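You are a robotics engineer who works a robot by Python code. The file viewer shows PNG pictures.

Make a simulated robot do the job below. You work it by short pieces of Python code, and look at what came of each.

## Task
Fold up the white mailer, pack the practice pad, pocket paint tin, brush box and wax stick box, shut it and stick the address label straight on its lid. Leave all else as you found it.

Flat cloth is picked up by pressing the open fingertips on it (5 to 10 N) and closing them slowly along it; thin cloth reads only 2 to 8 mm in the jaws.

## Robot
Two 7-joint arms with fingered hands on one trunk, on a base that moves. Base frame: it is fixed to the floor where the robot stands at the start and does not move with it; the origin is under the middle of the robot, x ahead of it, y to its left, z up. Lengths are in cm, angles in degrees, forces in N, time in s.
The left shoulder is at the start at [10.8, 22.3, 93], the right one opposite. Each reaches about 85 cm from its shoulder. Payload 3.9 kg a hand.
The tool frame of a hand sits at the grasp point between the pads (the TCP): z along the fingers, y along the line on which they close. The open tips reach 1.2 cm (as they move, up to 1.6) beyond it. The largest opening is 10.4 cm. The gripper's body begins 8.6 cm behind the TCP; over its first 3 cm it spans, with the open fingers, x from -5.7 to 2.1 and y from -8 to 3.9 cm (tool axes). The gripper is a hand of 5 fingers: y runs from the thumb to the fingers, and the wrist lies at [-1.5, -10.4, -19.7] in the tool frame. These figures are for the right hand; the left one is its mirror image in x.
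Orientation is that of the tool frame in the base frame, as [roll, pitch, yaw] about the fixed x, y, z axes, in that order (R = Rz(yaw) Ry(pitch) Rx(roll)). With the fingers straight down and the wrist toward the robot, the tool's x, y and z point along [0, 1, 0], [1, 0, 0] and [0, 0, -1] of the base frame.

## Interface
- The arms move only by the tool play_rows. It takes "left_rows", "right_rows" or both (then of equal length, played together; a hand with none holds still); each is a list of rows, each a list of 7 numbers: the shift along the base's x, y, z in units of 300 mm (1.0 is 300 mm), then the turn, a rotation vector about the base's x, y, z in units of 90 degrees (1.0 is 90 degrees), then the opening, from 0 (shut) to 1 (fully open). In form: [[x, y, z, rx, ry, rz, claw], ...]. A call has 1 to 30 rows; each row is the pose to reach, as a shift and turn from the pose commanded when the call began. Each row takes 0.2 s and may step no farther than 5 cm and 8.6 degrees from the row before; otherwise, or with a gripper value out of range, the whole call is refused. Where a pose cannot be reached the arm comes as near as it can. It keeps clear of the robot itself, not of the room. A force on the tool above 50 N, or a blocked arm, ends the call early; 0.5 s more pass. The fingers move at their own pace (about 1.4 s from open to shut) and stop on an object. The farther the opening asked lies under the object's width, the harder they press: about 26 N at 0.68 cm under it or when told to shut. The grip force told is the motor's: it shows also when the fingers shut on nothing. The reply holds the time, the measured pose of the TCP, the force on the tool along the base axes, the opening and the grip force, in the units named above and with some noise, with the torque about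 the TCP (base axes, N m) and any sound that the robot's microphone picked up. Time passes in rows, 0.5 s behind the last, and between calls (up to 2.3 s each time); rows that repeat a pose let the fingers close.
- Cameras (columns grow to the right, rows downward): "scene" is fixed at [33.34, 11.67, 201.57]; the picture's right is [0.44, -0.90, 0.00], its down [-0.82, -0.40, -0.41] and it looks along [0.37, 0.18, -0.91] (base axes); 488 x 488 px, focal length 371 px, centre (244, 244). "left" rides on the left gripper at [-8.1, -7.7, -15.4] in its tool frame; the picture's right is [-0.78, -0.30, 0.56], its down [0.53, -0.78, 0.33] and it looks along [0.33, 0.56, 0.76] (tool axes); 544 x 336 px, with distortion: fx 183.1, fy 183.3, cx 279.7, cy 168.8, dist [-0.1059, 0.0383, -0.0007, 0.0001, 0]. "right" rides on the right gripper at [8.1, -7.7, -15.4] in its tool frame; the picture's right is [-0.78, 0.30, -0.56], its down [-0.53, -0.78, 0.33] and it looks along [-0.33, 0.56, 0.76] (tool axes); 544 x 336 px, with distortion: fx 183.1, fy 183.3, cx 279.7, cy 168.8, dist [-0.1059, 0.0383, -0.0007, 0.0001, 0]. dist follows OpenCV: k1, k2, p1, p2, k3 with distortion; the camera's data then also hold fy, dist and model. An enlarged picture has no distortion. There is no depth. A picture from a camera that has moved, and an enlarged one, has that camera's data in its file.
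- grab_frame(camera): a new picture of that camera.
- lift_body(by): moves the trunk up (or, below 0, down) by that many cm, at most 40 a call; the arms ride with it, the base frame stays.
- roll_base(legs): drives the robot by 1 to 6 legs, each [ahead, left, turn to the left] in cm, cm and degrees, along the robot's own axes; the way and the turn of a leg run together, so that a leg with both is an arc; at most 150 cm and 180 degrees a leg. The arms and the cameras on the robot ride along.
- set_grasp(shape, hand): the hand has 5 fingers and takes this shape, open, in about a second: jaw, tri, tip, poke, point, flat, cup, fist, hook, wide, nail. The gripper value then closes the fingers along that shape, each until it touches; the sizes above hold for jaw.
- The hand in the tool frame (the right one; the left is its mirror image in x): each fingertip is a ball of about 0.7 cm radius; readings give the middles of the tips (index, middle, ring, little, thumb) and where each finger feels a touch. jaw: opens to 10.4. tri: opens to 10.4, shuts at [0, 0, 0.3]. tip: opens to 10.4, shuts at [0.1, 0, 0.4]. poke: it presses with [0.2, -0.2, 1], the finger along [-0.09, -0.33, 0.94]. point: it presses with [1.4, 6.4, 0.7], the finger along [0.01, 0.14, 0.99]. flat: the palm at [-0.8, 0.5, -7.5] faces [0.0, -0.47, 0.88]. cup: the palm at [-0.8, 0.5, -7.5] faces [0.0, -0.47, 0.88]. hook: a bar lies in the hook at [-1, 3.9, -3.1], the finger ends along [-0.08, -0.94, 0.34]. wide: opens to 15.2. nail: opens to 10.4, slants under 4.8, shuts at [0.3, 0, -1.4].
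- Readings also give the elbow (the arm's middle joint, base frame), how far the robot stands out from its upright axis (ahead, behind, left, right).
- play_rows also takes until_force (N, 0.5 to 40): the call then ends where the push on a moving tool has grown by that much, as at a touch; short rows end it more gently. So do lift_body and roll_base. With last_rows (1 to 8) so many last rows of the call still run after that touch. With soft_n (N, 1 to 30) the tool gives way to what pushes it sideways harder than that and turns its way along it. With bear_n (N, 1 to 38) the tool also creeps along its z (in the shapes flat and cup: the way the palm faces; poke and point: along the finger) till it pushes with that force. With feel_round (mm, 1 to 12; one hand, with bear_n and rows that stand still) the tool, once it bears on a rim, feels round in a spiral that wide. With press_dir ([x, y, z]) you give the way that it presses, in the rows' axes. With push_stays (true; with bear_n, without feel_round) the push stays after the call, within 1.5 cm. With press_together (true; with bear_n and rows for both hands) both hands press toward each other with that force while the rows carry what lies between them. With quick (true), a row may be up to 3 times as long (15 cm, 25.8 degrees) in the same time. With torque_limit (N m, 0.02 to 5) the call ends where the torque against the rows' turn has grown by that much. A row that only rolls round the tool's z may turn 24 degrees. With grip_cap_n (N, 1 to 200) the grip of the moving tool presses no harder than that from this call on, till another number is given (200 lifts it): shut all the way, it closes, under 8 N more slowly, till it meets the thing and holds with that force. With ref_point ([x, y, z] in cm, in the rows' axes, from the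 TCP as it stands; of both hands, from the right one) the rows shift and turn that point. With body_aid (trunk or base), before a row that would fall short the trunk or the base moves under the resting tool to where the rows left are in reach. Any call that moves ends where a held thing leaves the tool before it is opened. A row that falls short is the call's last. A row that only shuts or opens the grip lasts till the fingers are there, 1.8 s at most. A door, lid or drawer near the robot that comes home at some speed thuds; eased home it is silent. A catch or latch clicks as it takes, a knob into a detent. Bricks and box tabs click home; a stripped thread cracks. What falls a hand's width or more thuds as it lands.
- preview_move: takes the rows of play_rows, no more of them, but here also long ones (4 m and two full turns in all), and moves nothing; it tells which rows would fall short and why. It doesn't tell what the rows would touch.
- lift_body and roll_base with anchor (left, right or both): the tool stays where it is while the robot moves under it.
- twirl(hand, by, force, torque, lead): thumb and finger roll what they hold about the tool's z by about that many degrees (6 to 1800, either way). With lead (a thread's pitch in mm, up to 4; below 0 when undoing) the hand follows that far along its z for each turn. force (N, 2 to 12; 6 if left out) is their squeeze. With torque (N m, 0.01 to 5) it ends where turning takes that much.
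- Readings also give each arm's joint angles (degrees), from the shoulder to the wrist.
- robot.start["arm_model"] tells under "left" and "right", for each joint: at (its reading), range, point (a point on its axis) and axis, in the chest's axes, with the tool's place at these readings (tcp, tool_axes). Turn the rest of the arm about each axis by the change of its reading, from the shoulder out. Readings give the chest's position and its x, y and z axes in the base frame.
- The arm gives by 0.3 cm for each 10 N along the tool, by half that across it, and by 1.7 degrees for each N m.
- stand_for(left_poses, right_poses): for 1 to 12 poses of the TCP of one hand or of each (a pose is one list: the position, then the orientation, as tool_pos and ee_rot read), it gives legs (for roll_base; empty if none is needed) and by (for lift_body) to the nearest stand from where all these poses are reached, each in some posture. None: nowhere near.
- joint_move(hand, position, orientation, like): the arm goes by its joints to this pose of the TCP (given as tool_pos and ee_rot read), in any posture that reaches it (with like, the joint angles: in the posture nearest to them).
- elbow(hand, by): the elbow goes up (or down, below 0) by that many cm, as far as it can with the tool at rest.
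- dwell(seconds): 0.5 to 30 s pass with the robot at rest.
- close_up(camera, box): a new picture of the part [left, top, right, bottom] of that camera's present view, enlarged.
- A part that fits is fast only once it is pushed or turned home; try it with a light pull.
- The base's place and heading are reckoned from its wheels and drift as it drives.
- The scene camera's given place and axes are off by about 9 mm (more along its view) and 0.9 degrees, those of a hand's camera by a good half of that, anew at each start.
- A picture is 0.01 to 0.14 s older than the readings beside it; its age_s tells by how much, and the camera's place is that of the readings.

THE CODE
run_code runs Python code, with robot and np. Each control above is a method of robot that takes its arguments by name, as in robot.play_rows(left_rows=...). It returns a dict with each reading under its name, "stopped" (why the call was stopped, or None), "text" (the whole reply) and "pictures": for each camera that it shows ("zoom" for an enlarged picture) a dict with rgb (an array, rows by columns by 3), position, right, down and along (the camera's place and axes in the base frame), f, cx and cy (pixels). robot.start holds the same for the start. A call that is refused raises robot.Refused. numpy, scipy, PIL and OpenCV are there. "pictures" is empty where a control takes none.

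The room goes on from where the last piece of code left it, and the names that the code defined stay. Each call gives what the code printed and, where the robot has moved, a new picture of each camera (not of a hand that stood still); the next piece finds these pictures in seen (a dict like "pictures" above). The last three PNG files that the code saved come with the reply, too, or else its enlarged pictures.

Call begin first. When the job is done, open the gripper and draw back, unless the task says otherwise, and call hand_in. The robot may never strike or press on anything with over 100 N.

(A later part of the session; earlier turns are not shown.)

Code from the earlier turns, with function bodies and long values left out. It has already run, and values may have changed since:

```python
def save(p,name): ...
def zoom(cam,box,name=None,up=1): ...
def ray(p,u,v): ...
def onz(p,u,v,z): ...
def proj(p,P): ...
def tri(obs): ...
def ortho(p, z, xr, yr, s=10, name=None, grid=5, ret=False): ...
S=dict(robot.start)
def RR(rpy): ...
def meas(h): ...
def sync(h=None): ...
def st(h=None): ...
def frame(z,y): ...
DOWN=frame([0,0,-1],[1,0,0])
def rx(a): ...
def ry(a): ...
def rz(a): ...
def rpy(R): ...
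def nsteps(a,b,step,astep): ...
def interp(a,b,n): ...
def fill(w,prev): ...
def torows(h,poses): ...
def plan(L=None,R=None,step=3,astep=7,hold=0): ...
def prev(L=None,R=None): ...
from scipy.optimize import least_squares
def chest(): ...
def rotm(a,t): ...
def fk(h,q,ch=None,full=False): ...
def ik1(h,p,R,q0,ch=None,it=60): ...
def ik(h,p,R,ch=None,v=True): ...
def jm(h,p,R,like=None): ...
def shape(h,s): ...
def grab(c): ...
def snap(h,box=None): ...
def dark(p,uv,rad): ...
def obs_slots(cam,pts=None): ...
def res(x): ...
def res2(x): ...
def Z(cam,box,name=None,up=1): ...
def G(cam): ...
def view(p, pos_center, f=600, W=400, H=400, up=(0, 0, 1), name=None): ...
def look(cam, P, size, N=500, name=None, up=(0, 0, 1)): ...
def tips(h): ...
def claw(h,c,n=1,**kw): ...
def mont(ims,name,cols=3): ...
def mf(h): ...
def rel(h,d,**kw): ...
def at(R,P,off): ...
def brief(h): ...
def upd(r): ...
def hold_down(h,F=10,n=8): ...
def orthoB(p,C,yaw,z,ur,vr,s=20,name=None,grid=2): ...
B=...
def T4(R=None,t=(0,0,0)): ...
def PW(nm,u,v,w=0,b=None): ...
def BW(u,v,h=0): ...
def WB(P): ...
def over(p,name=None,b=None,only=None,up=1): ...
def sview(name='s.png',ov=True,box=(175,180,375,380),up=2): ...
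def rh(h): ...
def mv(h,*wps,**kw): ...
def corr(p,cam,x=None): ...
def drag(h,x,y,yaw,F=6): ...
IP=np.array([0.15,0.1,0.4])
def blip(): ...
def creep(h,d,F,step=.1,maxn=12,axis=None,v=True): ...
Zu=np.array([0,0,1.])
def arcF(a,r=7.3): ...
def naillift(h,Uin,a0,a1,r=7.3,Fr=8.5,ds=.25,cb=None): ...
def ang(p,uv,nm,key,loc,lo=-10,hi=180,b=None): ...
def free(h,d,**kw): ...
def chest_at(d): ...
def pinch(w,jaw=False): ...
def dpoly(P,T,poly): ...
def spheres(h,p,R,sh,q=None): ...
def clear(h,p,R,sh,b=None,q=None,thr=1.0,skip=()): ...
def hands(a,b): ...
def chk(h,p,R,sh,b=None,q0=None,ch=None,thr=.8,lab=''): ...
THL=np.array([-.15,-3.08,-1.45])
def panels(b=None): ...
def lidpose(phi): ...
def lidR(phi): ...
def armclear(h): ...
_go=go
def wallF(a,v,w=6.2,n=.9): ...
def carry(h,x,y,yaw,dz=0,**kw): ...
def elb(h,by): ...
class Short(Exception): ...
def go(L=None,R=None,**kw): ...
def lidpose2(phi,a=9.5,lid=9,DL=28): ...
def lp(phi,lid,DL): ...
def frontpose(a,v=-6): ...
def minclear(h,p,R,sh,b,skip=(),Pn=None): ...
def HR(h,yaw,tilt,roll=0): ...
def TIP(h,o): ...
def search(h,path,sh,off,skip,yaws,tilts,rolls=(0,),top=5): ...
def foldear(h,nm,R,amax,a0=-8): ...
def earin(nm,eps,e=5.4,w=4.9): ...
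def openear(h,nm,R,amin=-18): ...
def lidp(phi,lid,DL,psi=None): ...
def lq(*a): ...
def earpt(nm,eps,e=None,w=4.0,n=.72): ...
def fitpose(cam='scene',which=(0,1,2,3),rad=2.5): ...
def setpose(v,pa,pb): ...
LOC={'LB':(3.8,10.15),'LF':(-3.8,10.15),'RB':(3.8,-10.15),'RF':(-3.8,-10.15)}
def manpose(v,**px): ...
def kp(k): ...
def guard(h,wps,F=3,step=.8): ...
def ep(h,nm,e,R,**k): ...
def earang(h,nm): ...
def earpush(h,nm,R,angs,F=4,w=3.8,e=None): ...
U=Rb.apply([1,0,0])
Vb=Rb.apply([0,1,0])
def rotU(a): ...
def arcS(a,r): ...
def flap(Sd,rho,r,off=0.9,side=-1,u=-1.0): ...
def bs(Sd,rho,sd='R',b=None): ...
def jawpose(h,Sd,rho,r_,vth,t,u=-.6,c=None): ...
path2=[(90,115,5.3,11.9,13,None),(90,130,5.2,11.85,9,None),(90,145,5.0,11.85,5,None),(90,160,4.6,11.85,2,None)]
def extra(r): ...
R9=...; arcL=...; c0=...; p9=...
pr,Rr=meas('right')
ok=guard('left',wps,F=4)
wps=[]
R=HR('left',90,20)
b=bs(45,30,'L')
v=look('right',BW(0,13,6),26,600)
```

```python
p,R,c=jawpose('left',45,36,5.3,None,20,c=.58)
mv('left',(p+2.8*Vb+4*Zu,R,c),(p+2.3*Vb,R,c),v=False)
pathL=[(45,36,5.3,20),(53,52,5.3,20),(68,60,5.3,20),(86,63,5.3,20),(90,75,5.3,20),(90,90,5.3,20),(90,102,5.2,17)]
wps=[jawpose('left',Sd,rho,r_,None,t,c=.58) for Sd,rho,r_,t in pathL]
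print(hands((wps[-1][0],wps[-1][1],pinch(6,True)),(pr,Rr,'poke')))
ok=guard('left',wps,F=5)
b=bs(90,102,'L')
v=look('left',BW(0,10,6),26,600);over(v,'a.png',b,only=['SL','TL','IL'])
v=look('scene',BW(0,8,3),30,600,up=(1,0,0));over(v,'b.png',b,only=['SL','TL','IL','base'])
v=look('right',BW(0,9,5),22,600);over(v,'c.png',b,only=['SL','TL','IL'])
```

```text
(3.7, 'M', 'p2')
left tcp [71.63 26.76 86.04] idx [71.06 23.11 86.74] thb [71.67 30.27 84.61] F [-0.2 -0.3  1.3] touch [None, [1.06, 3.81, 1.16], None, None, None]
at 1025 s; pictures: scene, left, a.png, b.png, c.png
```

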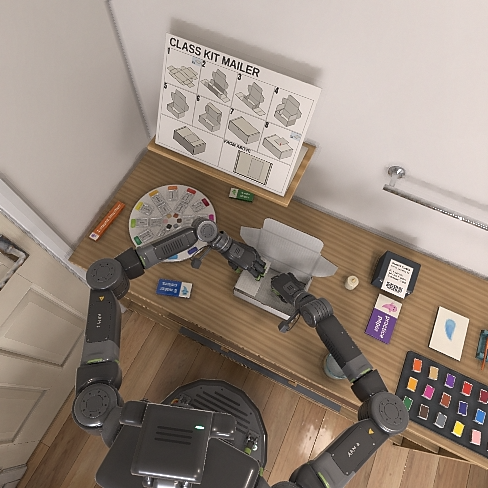

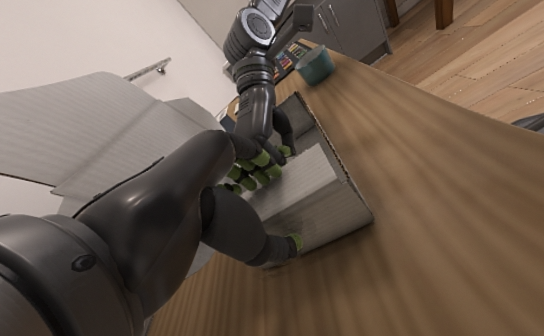

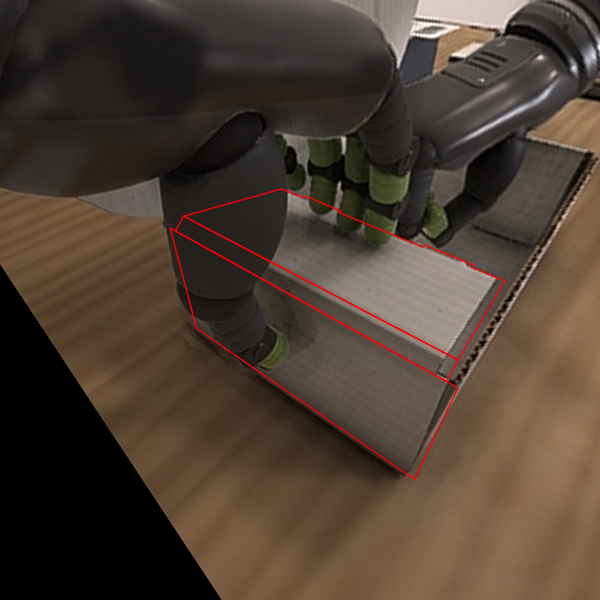

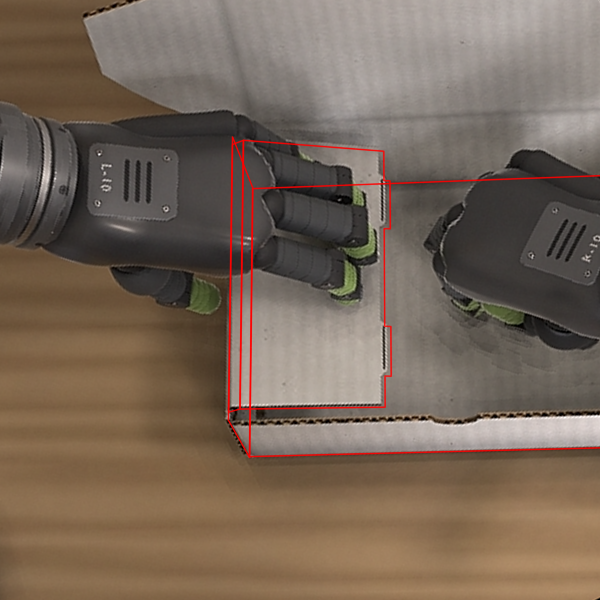

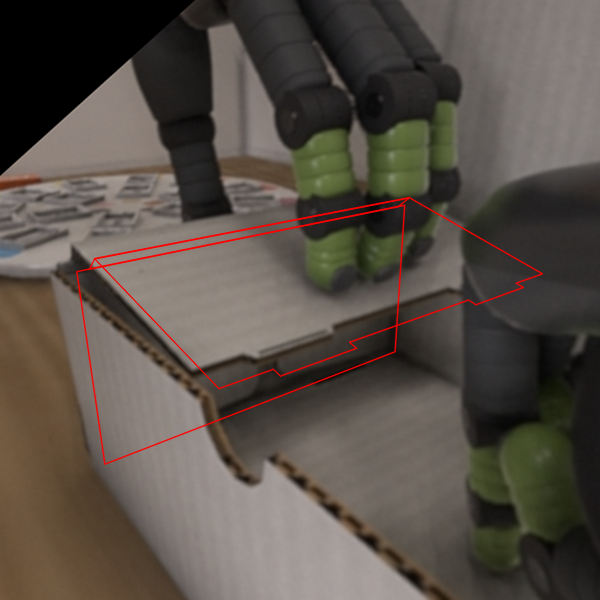

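```python
B['y']=18.08
wps=[jawpose('left',Sd,rho,r_,vt,t) for Sd,rho,r_,vt,t,c in path2]
r=mv('left',*wps,step=1.6,hold=1,until_force=7,grip_cap_n=12,v=False);brief('left');print(S['left_gripper_force'],extra(r))
if not r['stopped']:
    R=HR('left',90,0)
    wps=[(BW(-.6,10.15,3.0),R,.17),(BW(-.6,10.45,2.6),R,.10),(BW(-.6,10.55,2.3),R,0.0)]
    r=mv('left',*wps,step=1.6,hold=5,grip_cap_n=8,v=False);brief('left');print(S['left_gripper_force'],S['left_width'],extra(r))
b=bs(90,180,'L')
v=look('right',BW(0,9,4),20,700);over(v,'c.png',b,only=['SL','TL','IL'])
v=look('left',BW(-5,10.5,7),9,600);over(v,'a.png',b,only=['SL','TL','IL'])
```

```text
left tcp [71.63 27.77 82.93] idx [71.03 25.48 82.57] thb [71.61 29.68 82.59] F [ 0.7 -0.3  0.9] touch [[-0.63, 1.84, 0.67], None, None, None, [-0.09, -1.22, 0.19]]
7.1 ['stopped in row 5 (left hand): the held thing left the tool; the commanded pose is now the measured one']
at 1028 s; pictures: scene, left, c.png, a.png
```

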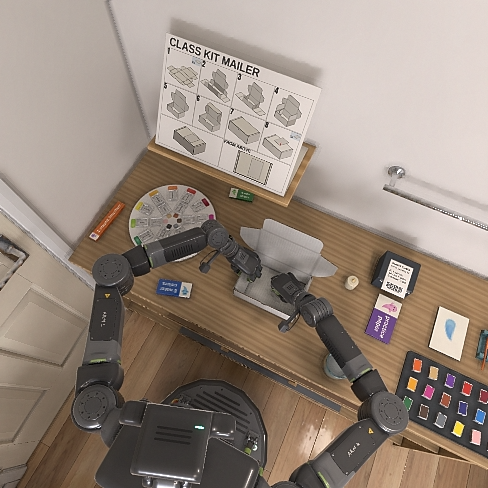

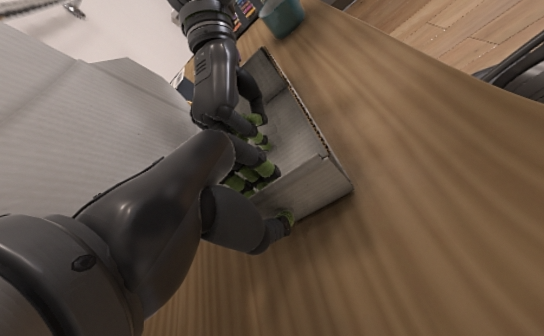

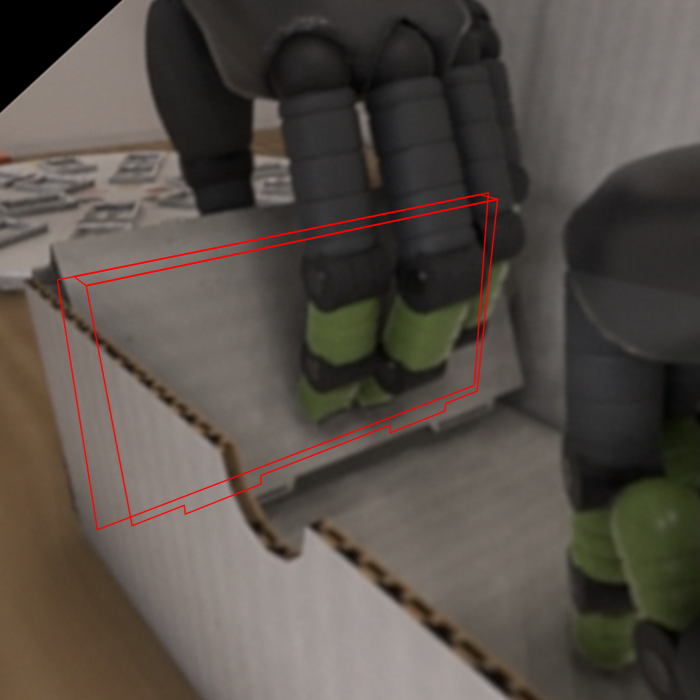

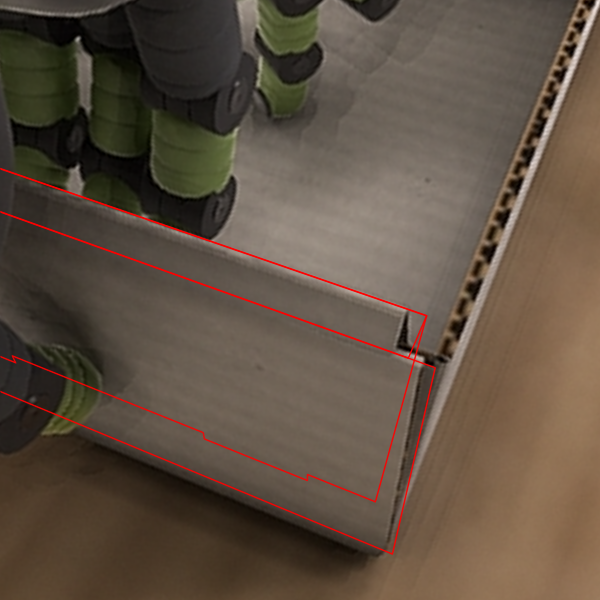

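```python
R=HR('left',90,0)
for wp in [(BW(-.6,10.1,3.1),R,.18),(BW(-.6,10.45,2.6),R,.10),(BW(-.6,10.55,2.3),R,0.0),(BW(-.6,10.55,2.3),R,0.0)]:
    r=_go(L=[wp],step=1.6,hold=2,grip_cap_n=10,v=False);print(S['left_tool_pos'],mf('left'),S['left_gripper_force'],S['left_width'],extra(r))
brief('left')
v=look('right',BW(0,9,4),20,700);over(v,'c.png',b,only=['SL','TL','IL'])
v=look('right',BW(1,10,1),10,700,'b.png')
```

```text
[71.73, 28.3, 82.73] [-2.22  0.59  4.63] 10.0 2.37 []
[71.72, 28.54, 82.31] [-2.58 -1.21  6.76] 9.5 2.3 []
[71.71, 28.59, 81.91] [-1.99 -2.2   6.68] 10.0 1.84 []
[71.7, 28.6, 81.89] [-2.04 -2.02  5.78] 10.1 1.8 []
left tcp [71.7  28.6  81.89] idx [71.14 27.17 81.56] thb [71.66 29.66 81.78] F [-2.04 -2.02  5.78] touch [[-0.56, 0.97, 0.37], [1.06, 1.0, 0.36], None, [4.29, 0.82, -1.16], [-0.01, -0.39, 0.08]]
at 1032 s; pictures: scene, left, c.png, b.png
```

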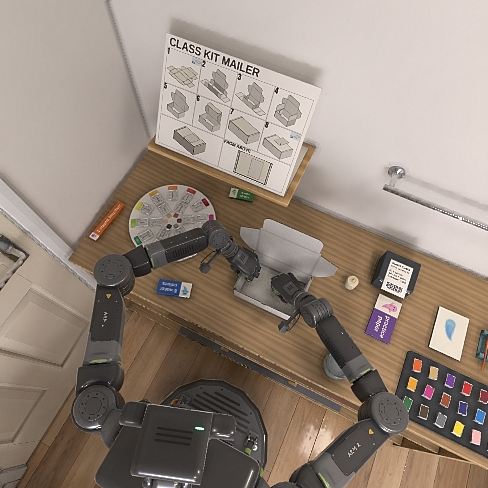

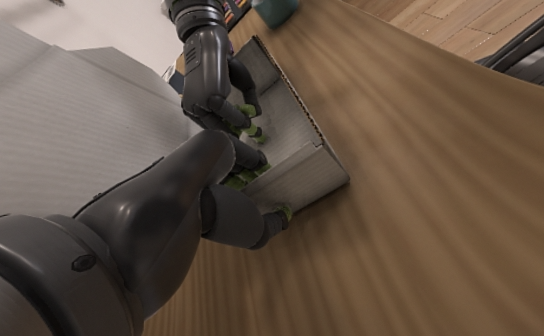

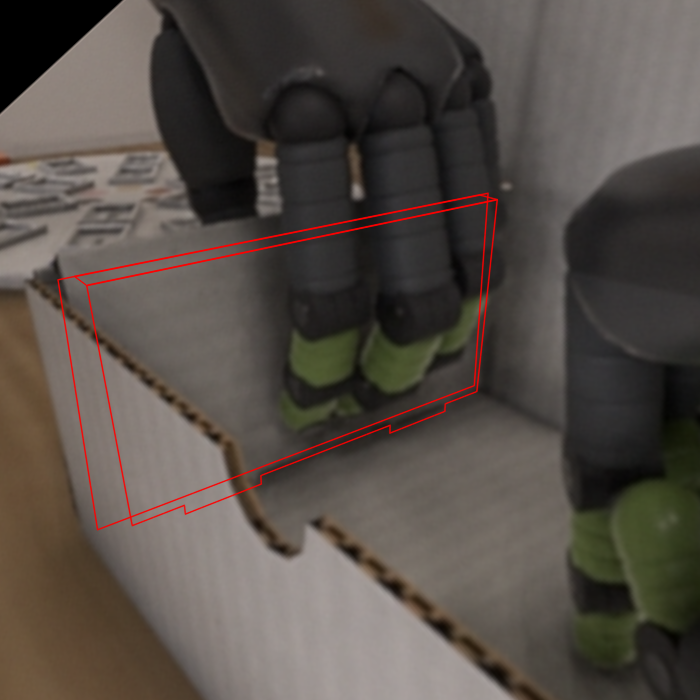

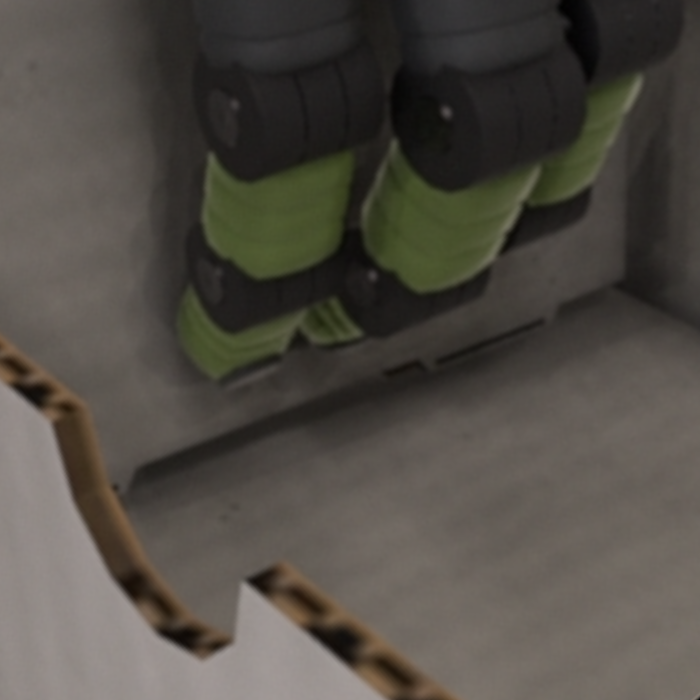

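```python
r=_go(L=[(BW(-.6,10.55,2.55),R,0.0)],hold=5,grip_cap_n=24,v=False);print(S['left_tool_pos'],mf('left'),S['left_gripper_force'],S['left_width'],extra(r));brief('left')
v=look('right',BW(1,10,1),10,600,'a.png')
r=_go(L=[(BW(-.6,10.55,2.55),R,0.0)],hold=5,grip_cap_n=11,v=False);print(S['left_tool_pos'],mf('left'),S['left_gripper_force'],S['left_width'],extra(r));brief('left')
v=look('right',BW(1,10,1),10,600,'b.png')
```

```text
[71.83, 28.81, 81.92] [-1.9   2.02  2.89] 24.2 1.09 []
left tcp [71.83 28.81 81.92] idx [71.41 27.71 81.63] thb [71.82 29.48 81.82] F [-1.9   2.02  2.89] touch [[-0.4, 0.72, 0.3], [1.11, 0.7, 0.33], [2.74, 0.7, -0.13], [4.32, 0.68, -1.22], [-0.05, -0.27, 0.05]]
[71.76, 28.79, 81.83] [-1.78  1.33  2.79] 11.3 1.29 []
left tcp [71.76 28.79 81.83] idx [71.21 27.67 81.43] thb [71.67 29.66 81.76] F [-1.78  1.33  2.79] touch [[-0.43, 0.76, 0.26], [1.05, 0.62, 0.29], [2.71, 0.66, 0.02], [4.29, 0.58, -1.28], [-0.09, -0.33, 0.07]]
at 1034 s; pictures: scene, left, a.png, b.png
```

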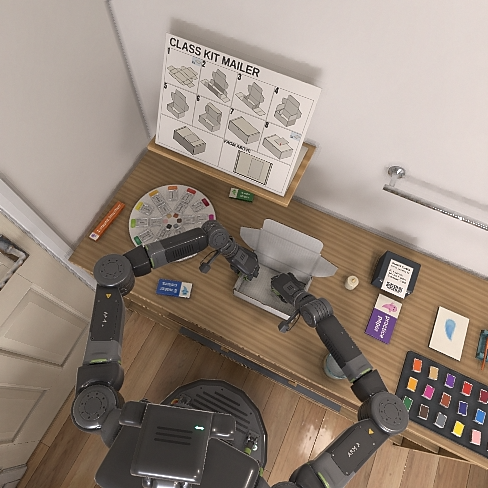

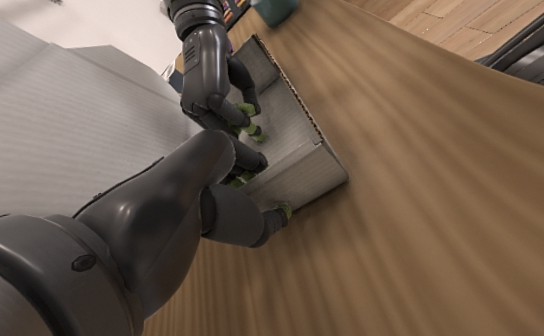

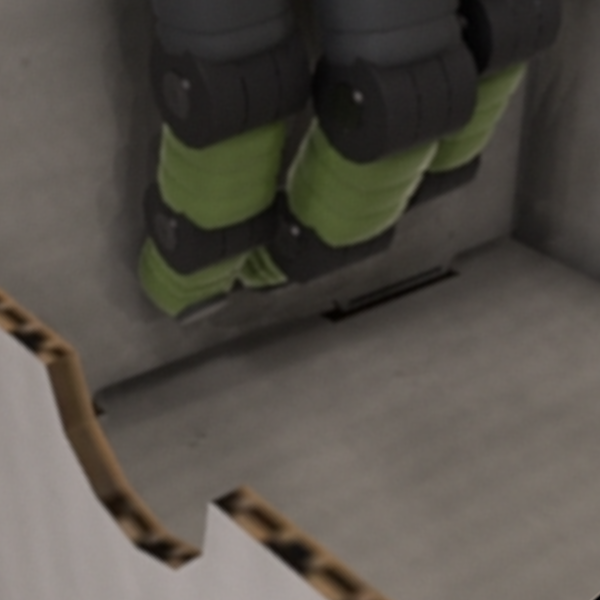

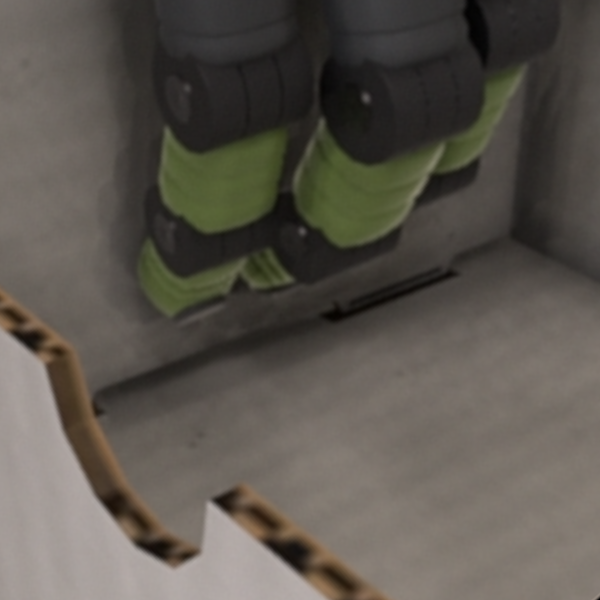

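```python
r=_go(L=[(BW(-.6,10.6,2.7),R,0.0)],hold=2,grip_cap_n=8,v=False);brief('left')
sync('right');free('right',[0,0,3]);brief('right')
pr,Rr=meas('right')
mv('right',(BW(-0.5,-1,13),Rr),v=False)
R=HR('right',35,27);pl,Rl=meas('left')
p=at(R,BW(-5.5,10.35,10.0),IP);print(hands((pl,Rl,pinch(1.2,True)),(p,R,'poke')));chk('right',p,R,'poke',bs(90,180,'L'))
mv('right',(at(R,BW(-7,2,14),IP),R),(p,R),hold=2,v=False);brief('right');st('right');print(S['right_elbow'])
b=bs(90,180,'L');b['TL']=62;b['IL']=120
v=look('right',BW(-5,10.5,8),9,600);over(v,'a.png',b,only=['SL','TL','IL'])
v=look('left',BW(-5,10.5,8),9,600);over(v,'b.png',b,only=['SL','TL','IL'])
```

```text
left tcp [71.75 28.8  81.87] idx [71.13 27.63 81.53] thb [71.66 29.67 81.8 ] F [ 0.39 -0.5   0.78] touch [[-0.59, 0.69, 0.31], [1.13, 0.69, 0.47], [2.67, 0.64, 0.02], [4.33, 0.63, -1.18], [-0.14, -0.24, 0.1]]
right tcp [72.18 16.88 82.09] idx [72.17 17.26 81.8 ] thb [71.04 15.93 86.03] F [ 0.02 -0.04  0.38] touch None
(2.5, 'k1', 'id')
 right [66.8 28.2 89.6] [ 75  19 -81 110  17 -63  64] err 0.0 m 34 []
right tcp [67.04 28.23 89.7 ] idx [67.11 28.53 89.52] thb [64.94 27.46 93.27] F [0.32 0.24 0.04] touch None
right p [67.04, 28.23, 89.7] r [153.2, 0.1, 124.5] F [0.7, -0.4, -0.2] w 0.0 g 0.0 j [77, 19, -83, 110, 18, -62, 66]
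[50.05, -13.25, 99.72]
at 1040 s; pictures: scene, right, a.png, b.png
```

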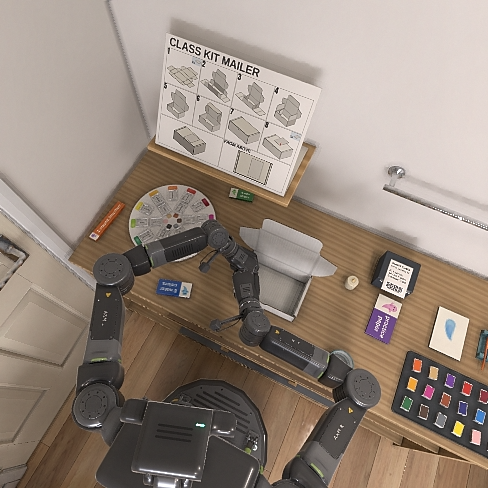

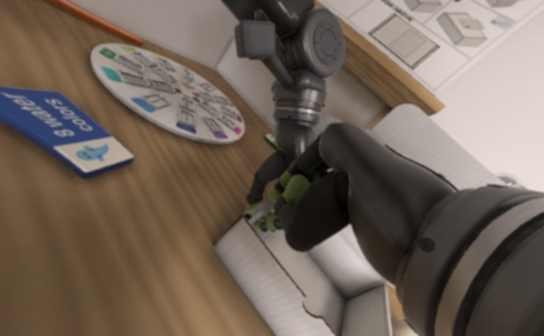

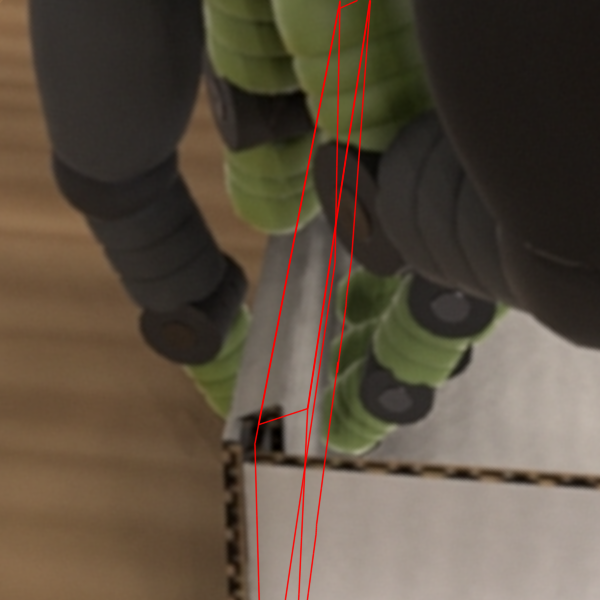

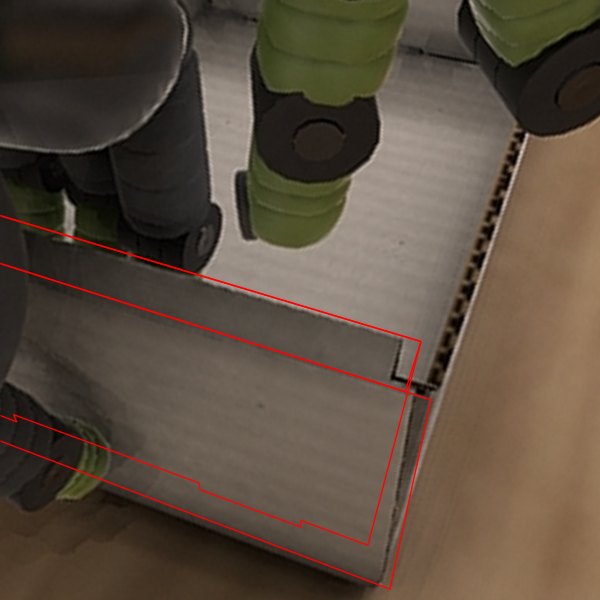

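```python
guard('right',[(at(R,BW(-5.5,10.22,7.8),IP),R)],F=3,step=.6)
for i in range(10):
    r=rel('right',[0,0,-.2],hold=2,v=False);ex=extra(r)
    print(tips('right')[0].round(2),mf('right'),mf('left'),ex)
    if ex or mf('right')[2]>21: break
v=look('right',BW(-5,10.5,7),9,600,'a.png')
v=look('left',BW(-5,10.5,8),9,600,'b.png')
```

```text
right tcp [66.87 28.21 87.83] idx [66.94 28.51 87.65] thb [64.77 27.44 91.4 ] F [-0.2 -0.2  2.2] touch [[0.16, -0.17, 0.74], None, None, None, None]
GUARD stopped in row 5 (right hand): the force on the tool changed
[66.96 28.49 87.63] [0.12 0.43 4.2 ] [ 1.06 -1.17  0.8 ] []
[66.88 28.44 87.52] [ 0.89 -0.25  7.24] [ 0.36 -0.6   0.55] []
[66.89 28.49 87.58] [ 0.1  -1.82  9.44] [ 0.68 -0.11  0.88] []
[66.94 28.47 87.53] [-1.15 -0.94 12.05] [ 0.89  0.28 -0.21] []
[66.87 28.45 87.41] [-1.72 -1.89 14.85] [1.31 1.11 0.  ] []
[66.91 28.35 87.29] [ 0.81 -1.49 17.52] [0.8  0.66 0.07] ['heard: click, click']
at 1048 s; pictures: scene, right, a.png, b.png
```

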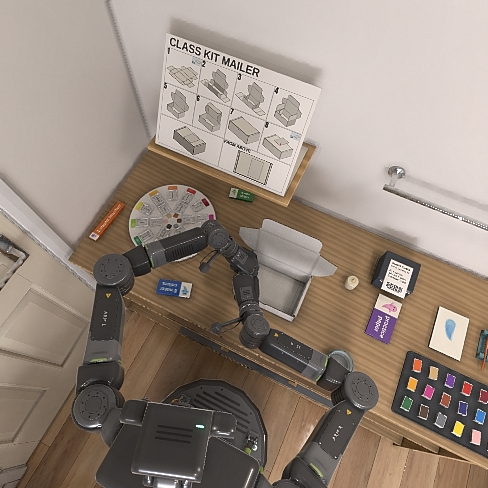

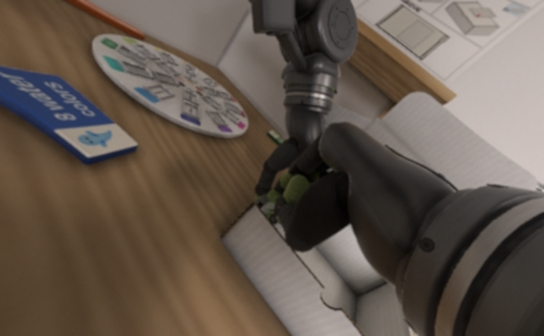

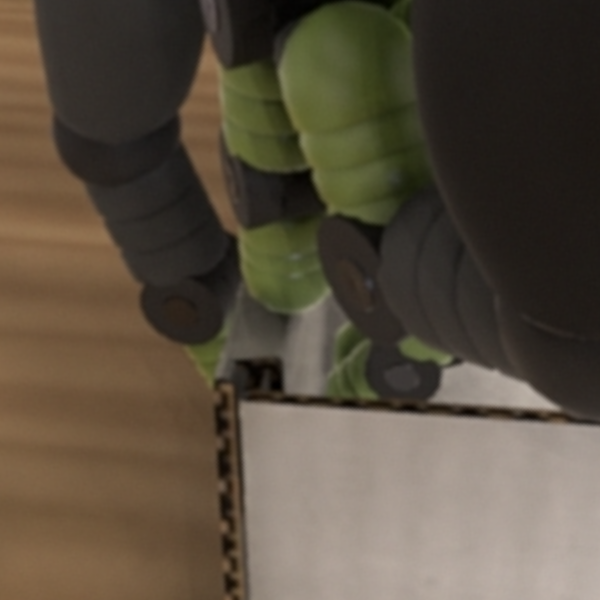

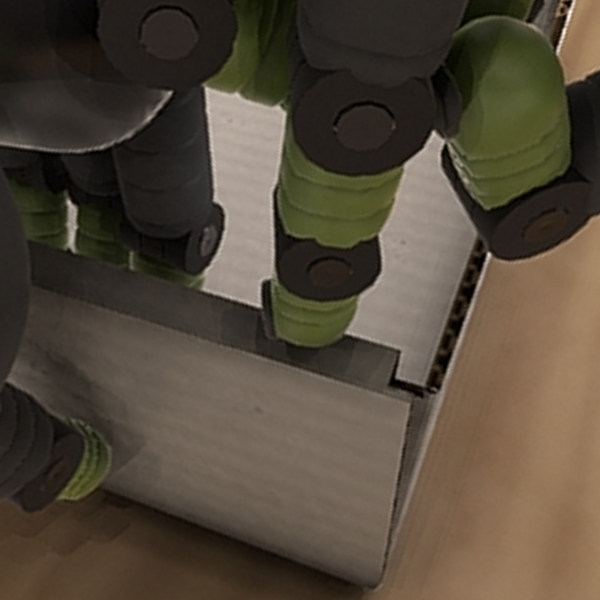

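```python
B.update(SL=90,TL=90,IL=90,FL=90,KL=90,FR=90,KR=90)
rel('right',[0,0,3],v=False)
R=HR('right',35,27)
mv('right',(at(R,BW(-10,0,17),IP),R),(BW(-8,-20,20),HR('right',50,10)),v=False)
claw('left',0.35,2,grip_cap_n=20)
rel('left',[0,0,12],v=False)
mv('left',(BW(-8,17,21),HR('left',60,10)),v=False)
st()
v=look('scene',BW(0,0,3),44,800,up=(1,0,0));over(v,'b.png')
v=look('left',BW(0,0,3),34,700,'a.png')
v=look('right',BW(0,0,3),34,700,'c.png')
```

```text
left p [64.37, 35.39, 100.19] r [169.9, -0.1, 29.8] F [-0.4, 0.2, -0.7] w 3.45 g 0.1 j [109, 63, -91, 109, 112, -52, -18]
right p [64.16, -2.03, 99.16] r [169.7, -0.4, 139.9] F [0.5, -0.7, 0.2] w 0.0 g 0.1 j [95, 67, -75, 114, 98, -56, -2]
at 1058 s; pictures: scene, right, left, b.png, a.png, c.png
```

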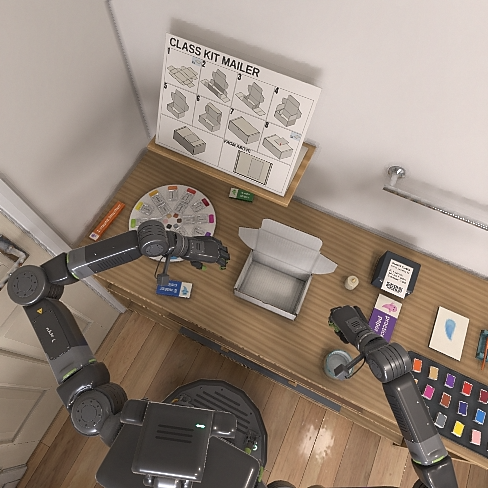

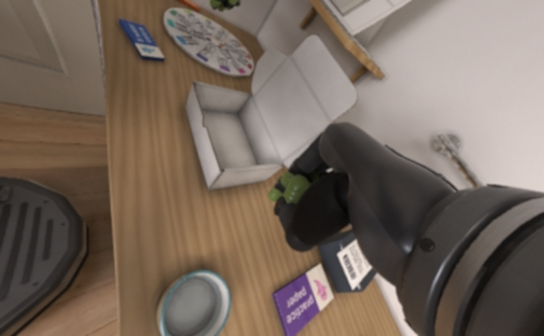

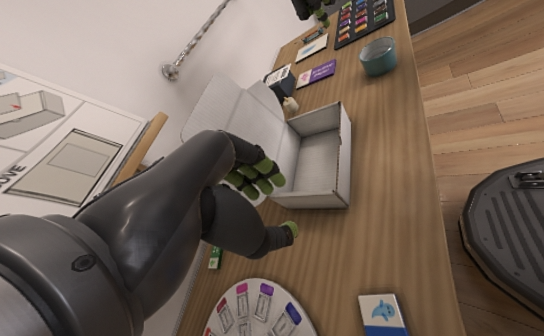

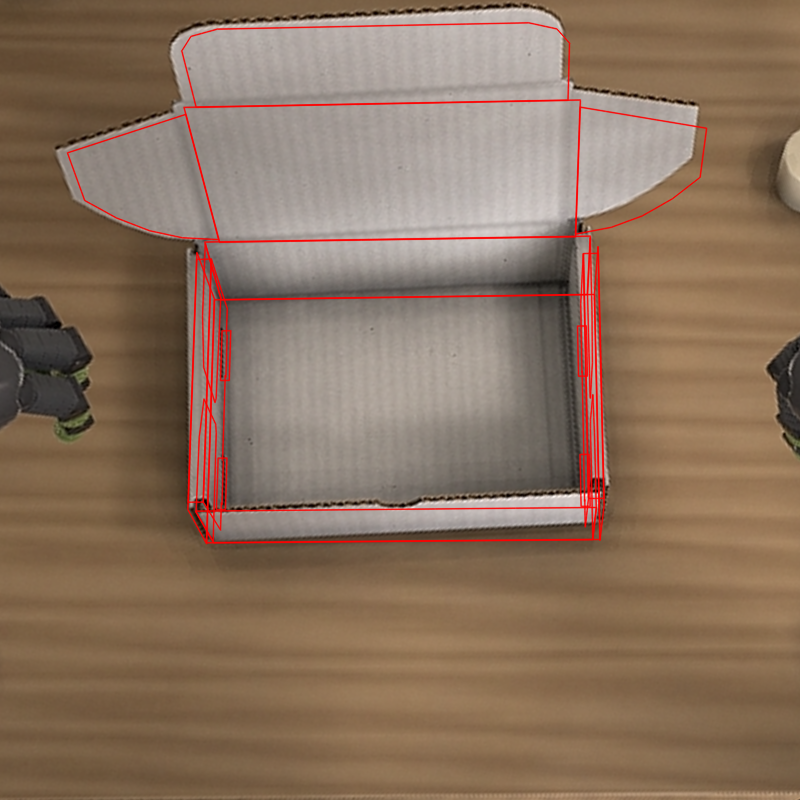

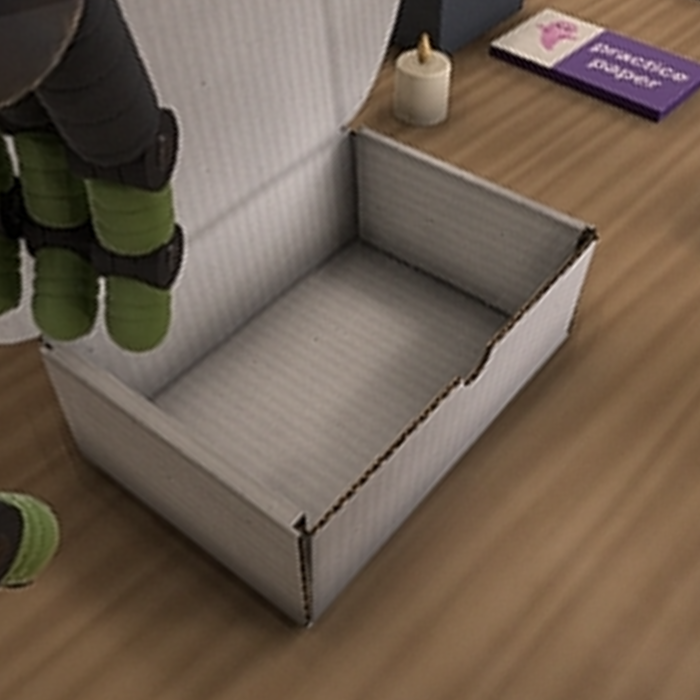

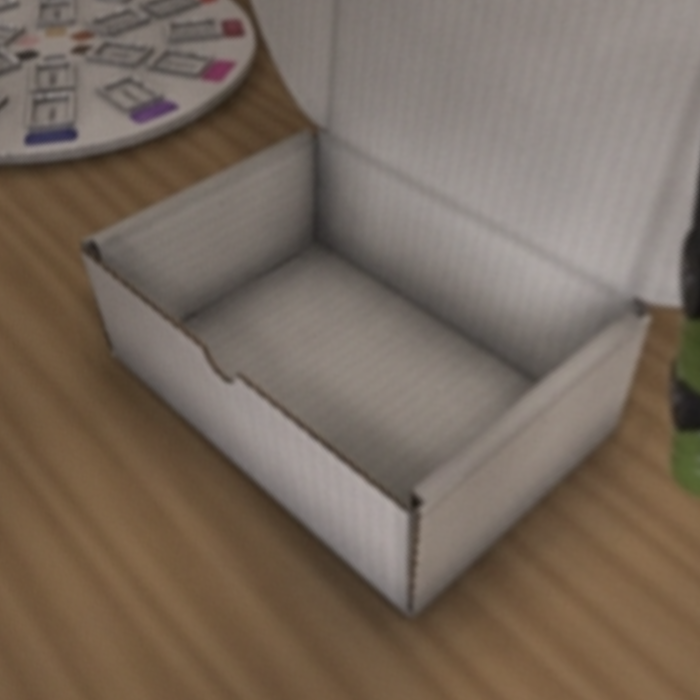

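```python
print(LOC)
shape('right','jaw')
R=HR('right',90,0,0);
for roll in (-20,-10,0,10,20):
    for x in (78.5,):
        R=HR('right',90,0,roll);p=np.array([x,-19.3,80.3]);q=chk('right',p,R,pinch(9.5,True),lab=str(roll));print('   wrist',p+R.apply([-1.5,-10.4,-19.7]))
```

```text
{'LB': (3.8, 10.15), 'LF': (-3.8, 10.15), 'RB': (3.8, -10.15), 'RF': (-3.8, -10.15), 'cRB': (7.25, -18.15), 'cLB': (7.25, 18.15), 'cLF': (-7.25, 18.15), 'cRF': (-7.25, -18.15)}
right jaw [[0.47, 5.56, 0.39], [-1.15, 5.6, 0.43], [-2.73, 5.22, 0.21], [-4.26, 4.73, -1.46], [0.1, -5.54, 0.29]] 9.64 None
-20 right [ 78.5 -19.3  80.3] [  73   46  -61   48  110  -73 -105] err 0.0 m 42 [(0.2, 'T', 'table'), (0.3, 'I', 'table'), (0.7, 'M', 'table')]
   wrist [ 73.12 -29.67  99.32]
-10 right [ 78.5 -19.3  80.3] [  80   36  -65   27  108  -85 -107] err 0.0 m 25 [(0.2, 'T', 'table'), (0.3, 'I', 'table'), (0.5, 'M', 'table')]
   wrist [ 76.5  -29.69  99.96]
0 right [ 78.5 -19.3  80.3] [  87   23  -70    2  108  -96 -112] err 2.2 m 0 [(0.2, 'T', 'table'), (0.3, 'I', 'table'), (0.3, 'M', 'table'), (0.7, 'M', 'table')]
   wrist [ 79.95 -29.71 100.  ]
10 right [ 78.5 -19.3  80.3] [  88   22  -76    2  111 -103 -105] err 5.4 m 0 [(0.1, 'M', 'table'), (0.2, 'M', 'table'), (0.2, 'T', 'table'), (0.3, 'I', 'table')]
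   wrist [ 83.34 -29.73  99.44]
20 right [ 78.5 -19.3  80.3] [  88   22  -78    2  112 -109  -99] err 8.6 m 0 [(-0.2, 'M', 'table'), (-0.0, 'M', 'table'), (0.2, 'T', 'table'), (0.3, 'I', 'table'), (0.5, 'Lt', 'table'), (1.1, 'k4', 'prn'), (1.1, 'palm', 'prn')]
   wrist [ 86.59 -29.74  98.3 ]
at 1059 s; pictures: scene, right
```

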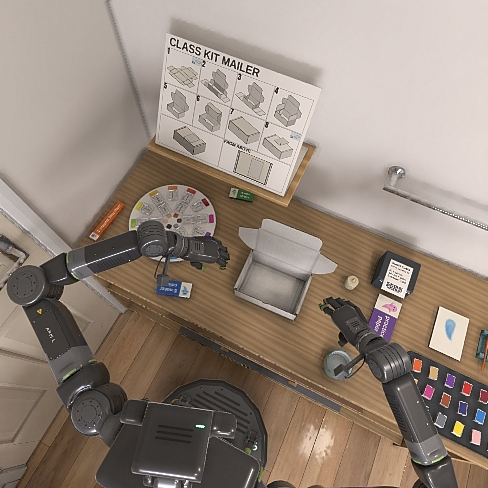

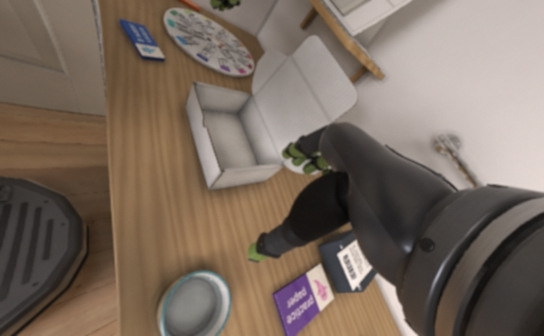

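```python
R=HR('right',90,0,-15)
mv('right',(np.array([74,-19.3,93.]),R),hold=2,v=False);st('right')
p=G('right');
vr=look('right',[79.7,-19.3,80],24,800,'a.png')
vs=look('scene',[79.7,-19.3,80],24,800,'b.png',up=(1,0,0))
vl=look('left',[79.7,-19.3,80],24,600,'c.png')
```

```text
right p [74.06, -19.52, 92.86] r [179.6, 14.9, 179.7] F [0.6, 1.0, 0.5] w 10.39 g 0.0 j [89, 56, -71, 62, 116, -83, -89]
at 1061 s; pictures: scene, right, a.png, b.png, c.png
```

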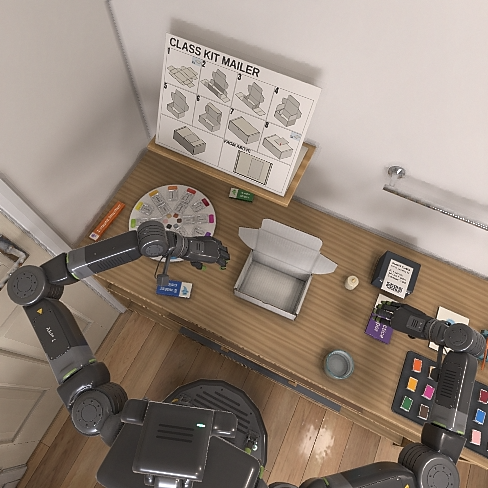

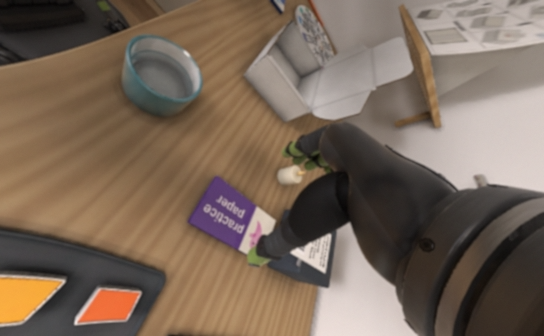

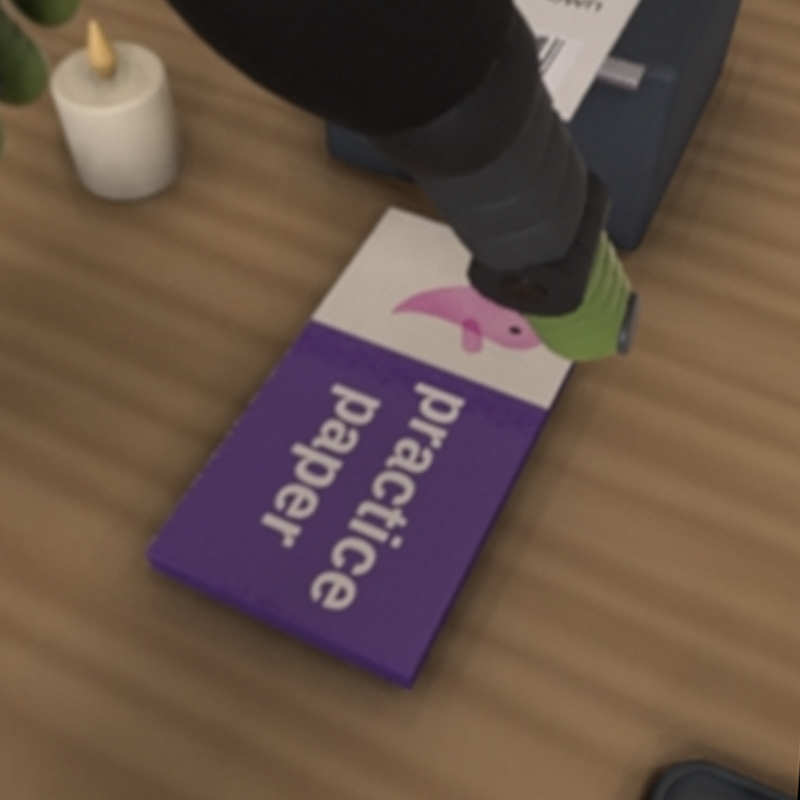

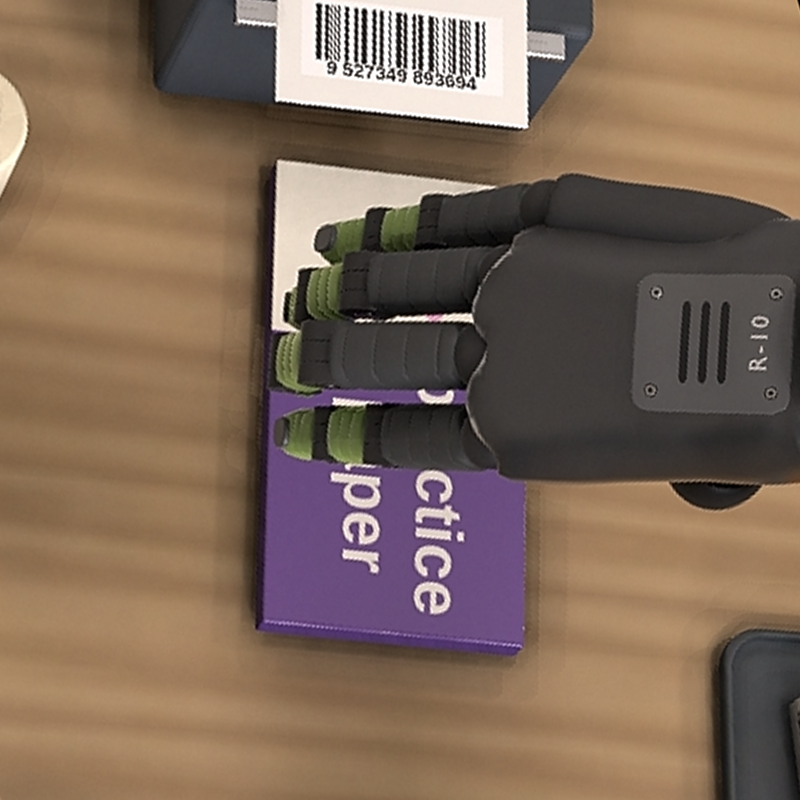

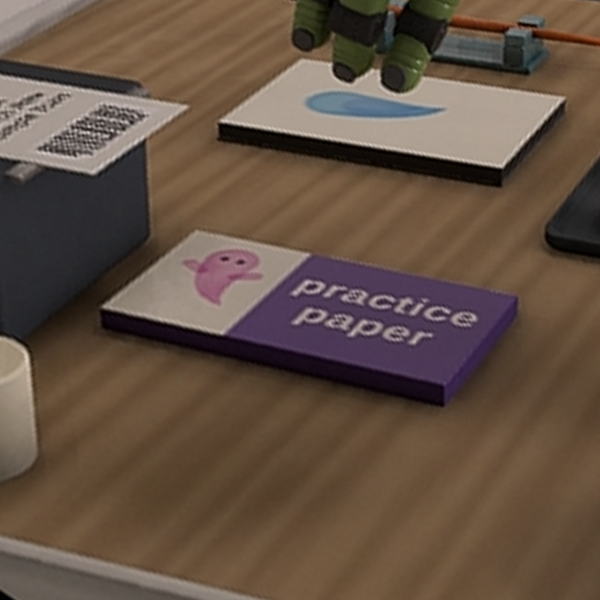

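```python
for nm,o in dict(NL=[(vr,148,552),(vs,263,621),(vl,445,385)],NR=[(vr,414,672),(vs,524,646),(vl,517,297)],FL=[(vr,391,207),(vs,277,161),(vl,101,309)],NLb=[(vs,256,630),(vl,444,404)],labL=[(vs,276,101),(vl,100,173)],labR=[(vs,528,128),(vl,189,106),(vr,567,122)]).items():
    print(nm,tri(o))
for z in (80.0,):
    print([onz(vr,*k,z).round(2) for k in((148,552),(414,672),(391,207))]);print([onz(vs,*k,z).round(2) for k in((263,621),(524,646),(277,161))])
vb=look('scene',BW(0,0,3),30,900,'a.png',up=(1,0,0))
```

```text
NL (array([ 72.22, -15.21,  80.02]), [0.05, 0.22, 0.17])
NR (array([ 72.08, -23.15,  79.99]), [0.03, 0.21, 0.2])
FL (array([ 86.95, -15.54,  79.98]), [0.15, 0.16, 0.27])
NLb (array([ 72.2 , -15.14,  79.29]), [0.17, 0.17])
labL (array([ 85.77, -14.  ,  86.61]), [0.28, 0.28])
labR (array([ 85.85, -21.54,  86.59]), [0.18, 0.2, 0.03])
[array([ 72.18, -15.23,  80.  ]), array([ 72.09, -23.19,  80.  ]), array([ 87.13, -15.54,  80.  ])]
[array([ 72.45, -15.17,  80.  ]), array([ 72.28, -23.09,  80.  ]), array([ 87.08, -15.44,  80.  ])]
at 1061 s; pictures: a.png
```

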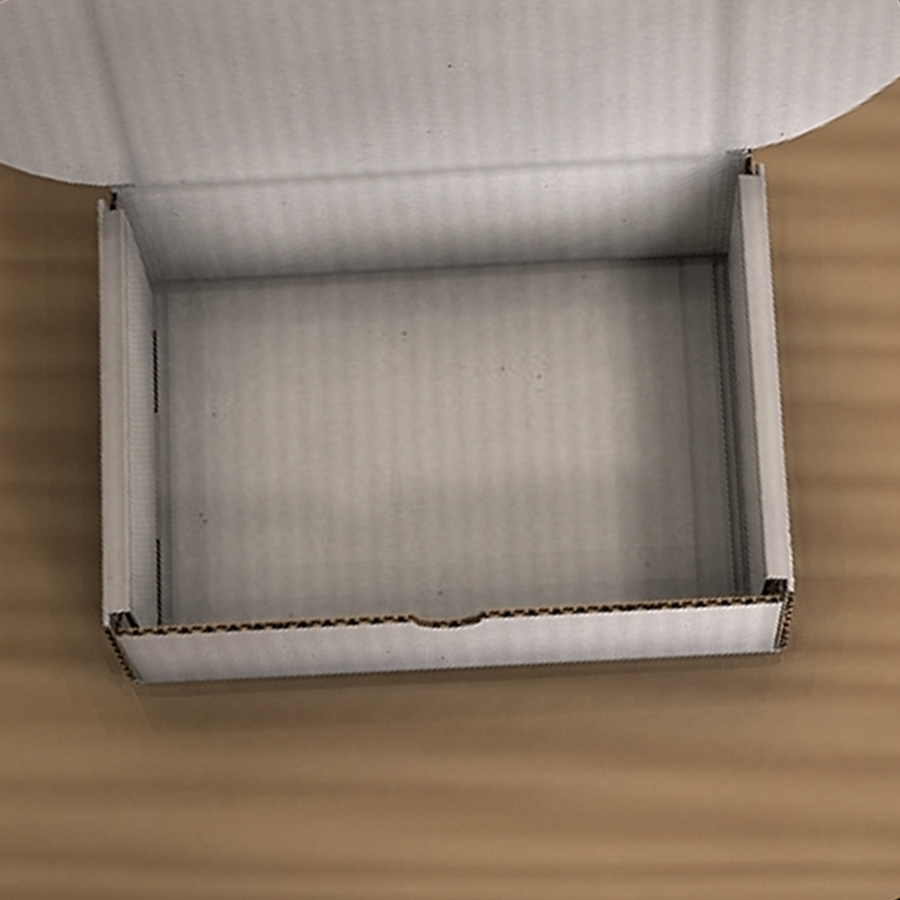

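```python
TOPC=dict(LB=(6.85,10.0),LF=(-6.85,10.0),RB=(6.85,-10.0),RF=(-6.85,-10.0))
def boxfit(v,z=86.55,loc=TOPC,setB=True,**px):
    A=np.array([loc[k] for k in px]);Q=np.array([onz(v,*px[k],z)[:2] for k in px])
    s=least_squares(lambda x:(rz(x[2]).apply(np.c_[A,0*A[:,0]])[:,:2]+x[:2]-Q).ravel(),[B['x'],B['y'],B['yaw']]);print(s.x.round(2),s.fun.round(2))
    if setB: setpose(*s.x)
def setpose(x,y,yaw):
    global U,Vb
    B['x'],B['y'],B['yaw']=float(x),float(y),float(yaw);U=rz(yaw).apply([1,0,0]);Vb=rz(yaw).apply([0,1,0])
boxfit(vb,LB=(123,209),LF=(131,611),RB=(740,176),RF=(764,579))
B['F']=88;B['K']=85.5;B['lid']=-2
over(look('scene',BW(0,0,8),44,800,up=(1,0,0)),'a.png')
def AR(h,yaw,tilt=0,roll=0):
    s=1 if h=='right' else -1
    return rz(s*yaw)*ry(-tilt)*rx(s*roll)*DOWN
Rp=AR('right',88.8,0,-14)
chk('right',np.array([79.2,-19.33,80.25]),Rp,pinch(9.5,True))
for u_ in (0.5,1,1.5):
    R=HR('right',0,0,-14);chk('right',BW(u_,0.35,1.3),R,pinch(8.6,True),thr=1.3,lab=str(u_))
```

```text
[73.01 18.23  2.12] [-0.04 -0.18  0.03 -0.06 -0.02  0.16  0.02  0.08]
 right [ 79.2 -19.3  80.2] [  78   38  -61   33  107  -81 -106] err 0.0 m 31 [(0.2, 'T', 'table'), (0.3, 'I', 'table'), (0.5, 'M', 'table')]
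0.5 right [73.5 18.6 80.6] [ 84   7 -90  79  39 -86  69] err 0.0 m 29 [(0.2, 'T', 'base'), (0.4, 'I', 'base'), (0.5, 'T', 'table'), (0.6, 'I', 'table'), (0.6, 'M', 'base'), (0.9, 'M', 'table'), (0.9, 'id', 'K')]
1 right [74.  18.6 80.6] [ 84   7 -90  78  39 -86  68] err 0.0 m 29 [(0.2, 'T', 'base'), (0.4, 'I', 'base'), (0.4, 'id', 'K'), (0.5, 'T', 'table'), (0.6, 'I', 'K'), (0.6, 'I', 'table'), (0.6, 'M', 'K')]
1.5 right [74.5 18.6 80.6] [ 84   6 -90  77  39 -85  67] err 0.0 m 29 [(-0.1, 'id', 'K'), (0.1, 'I', 'K'), (0.1, 'M', 'K'), (0.2, 'M', 'K'), (0.2, 'T', 'base'), (0.2, 'ip', 'K'), (0.3, 'Lt', 'K')]
at 1061 s; pictures: a.png
```

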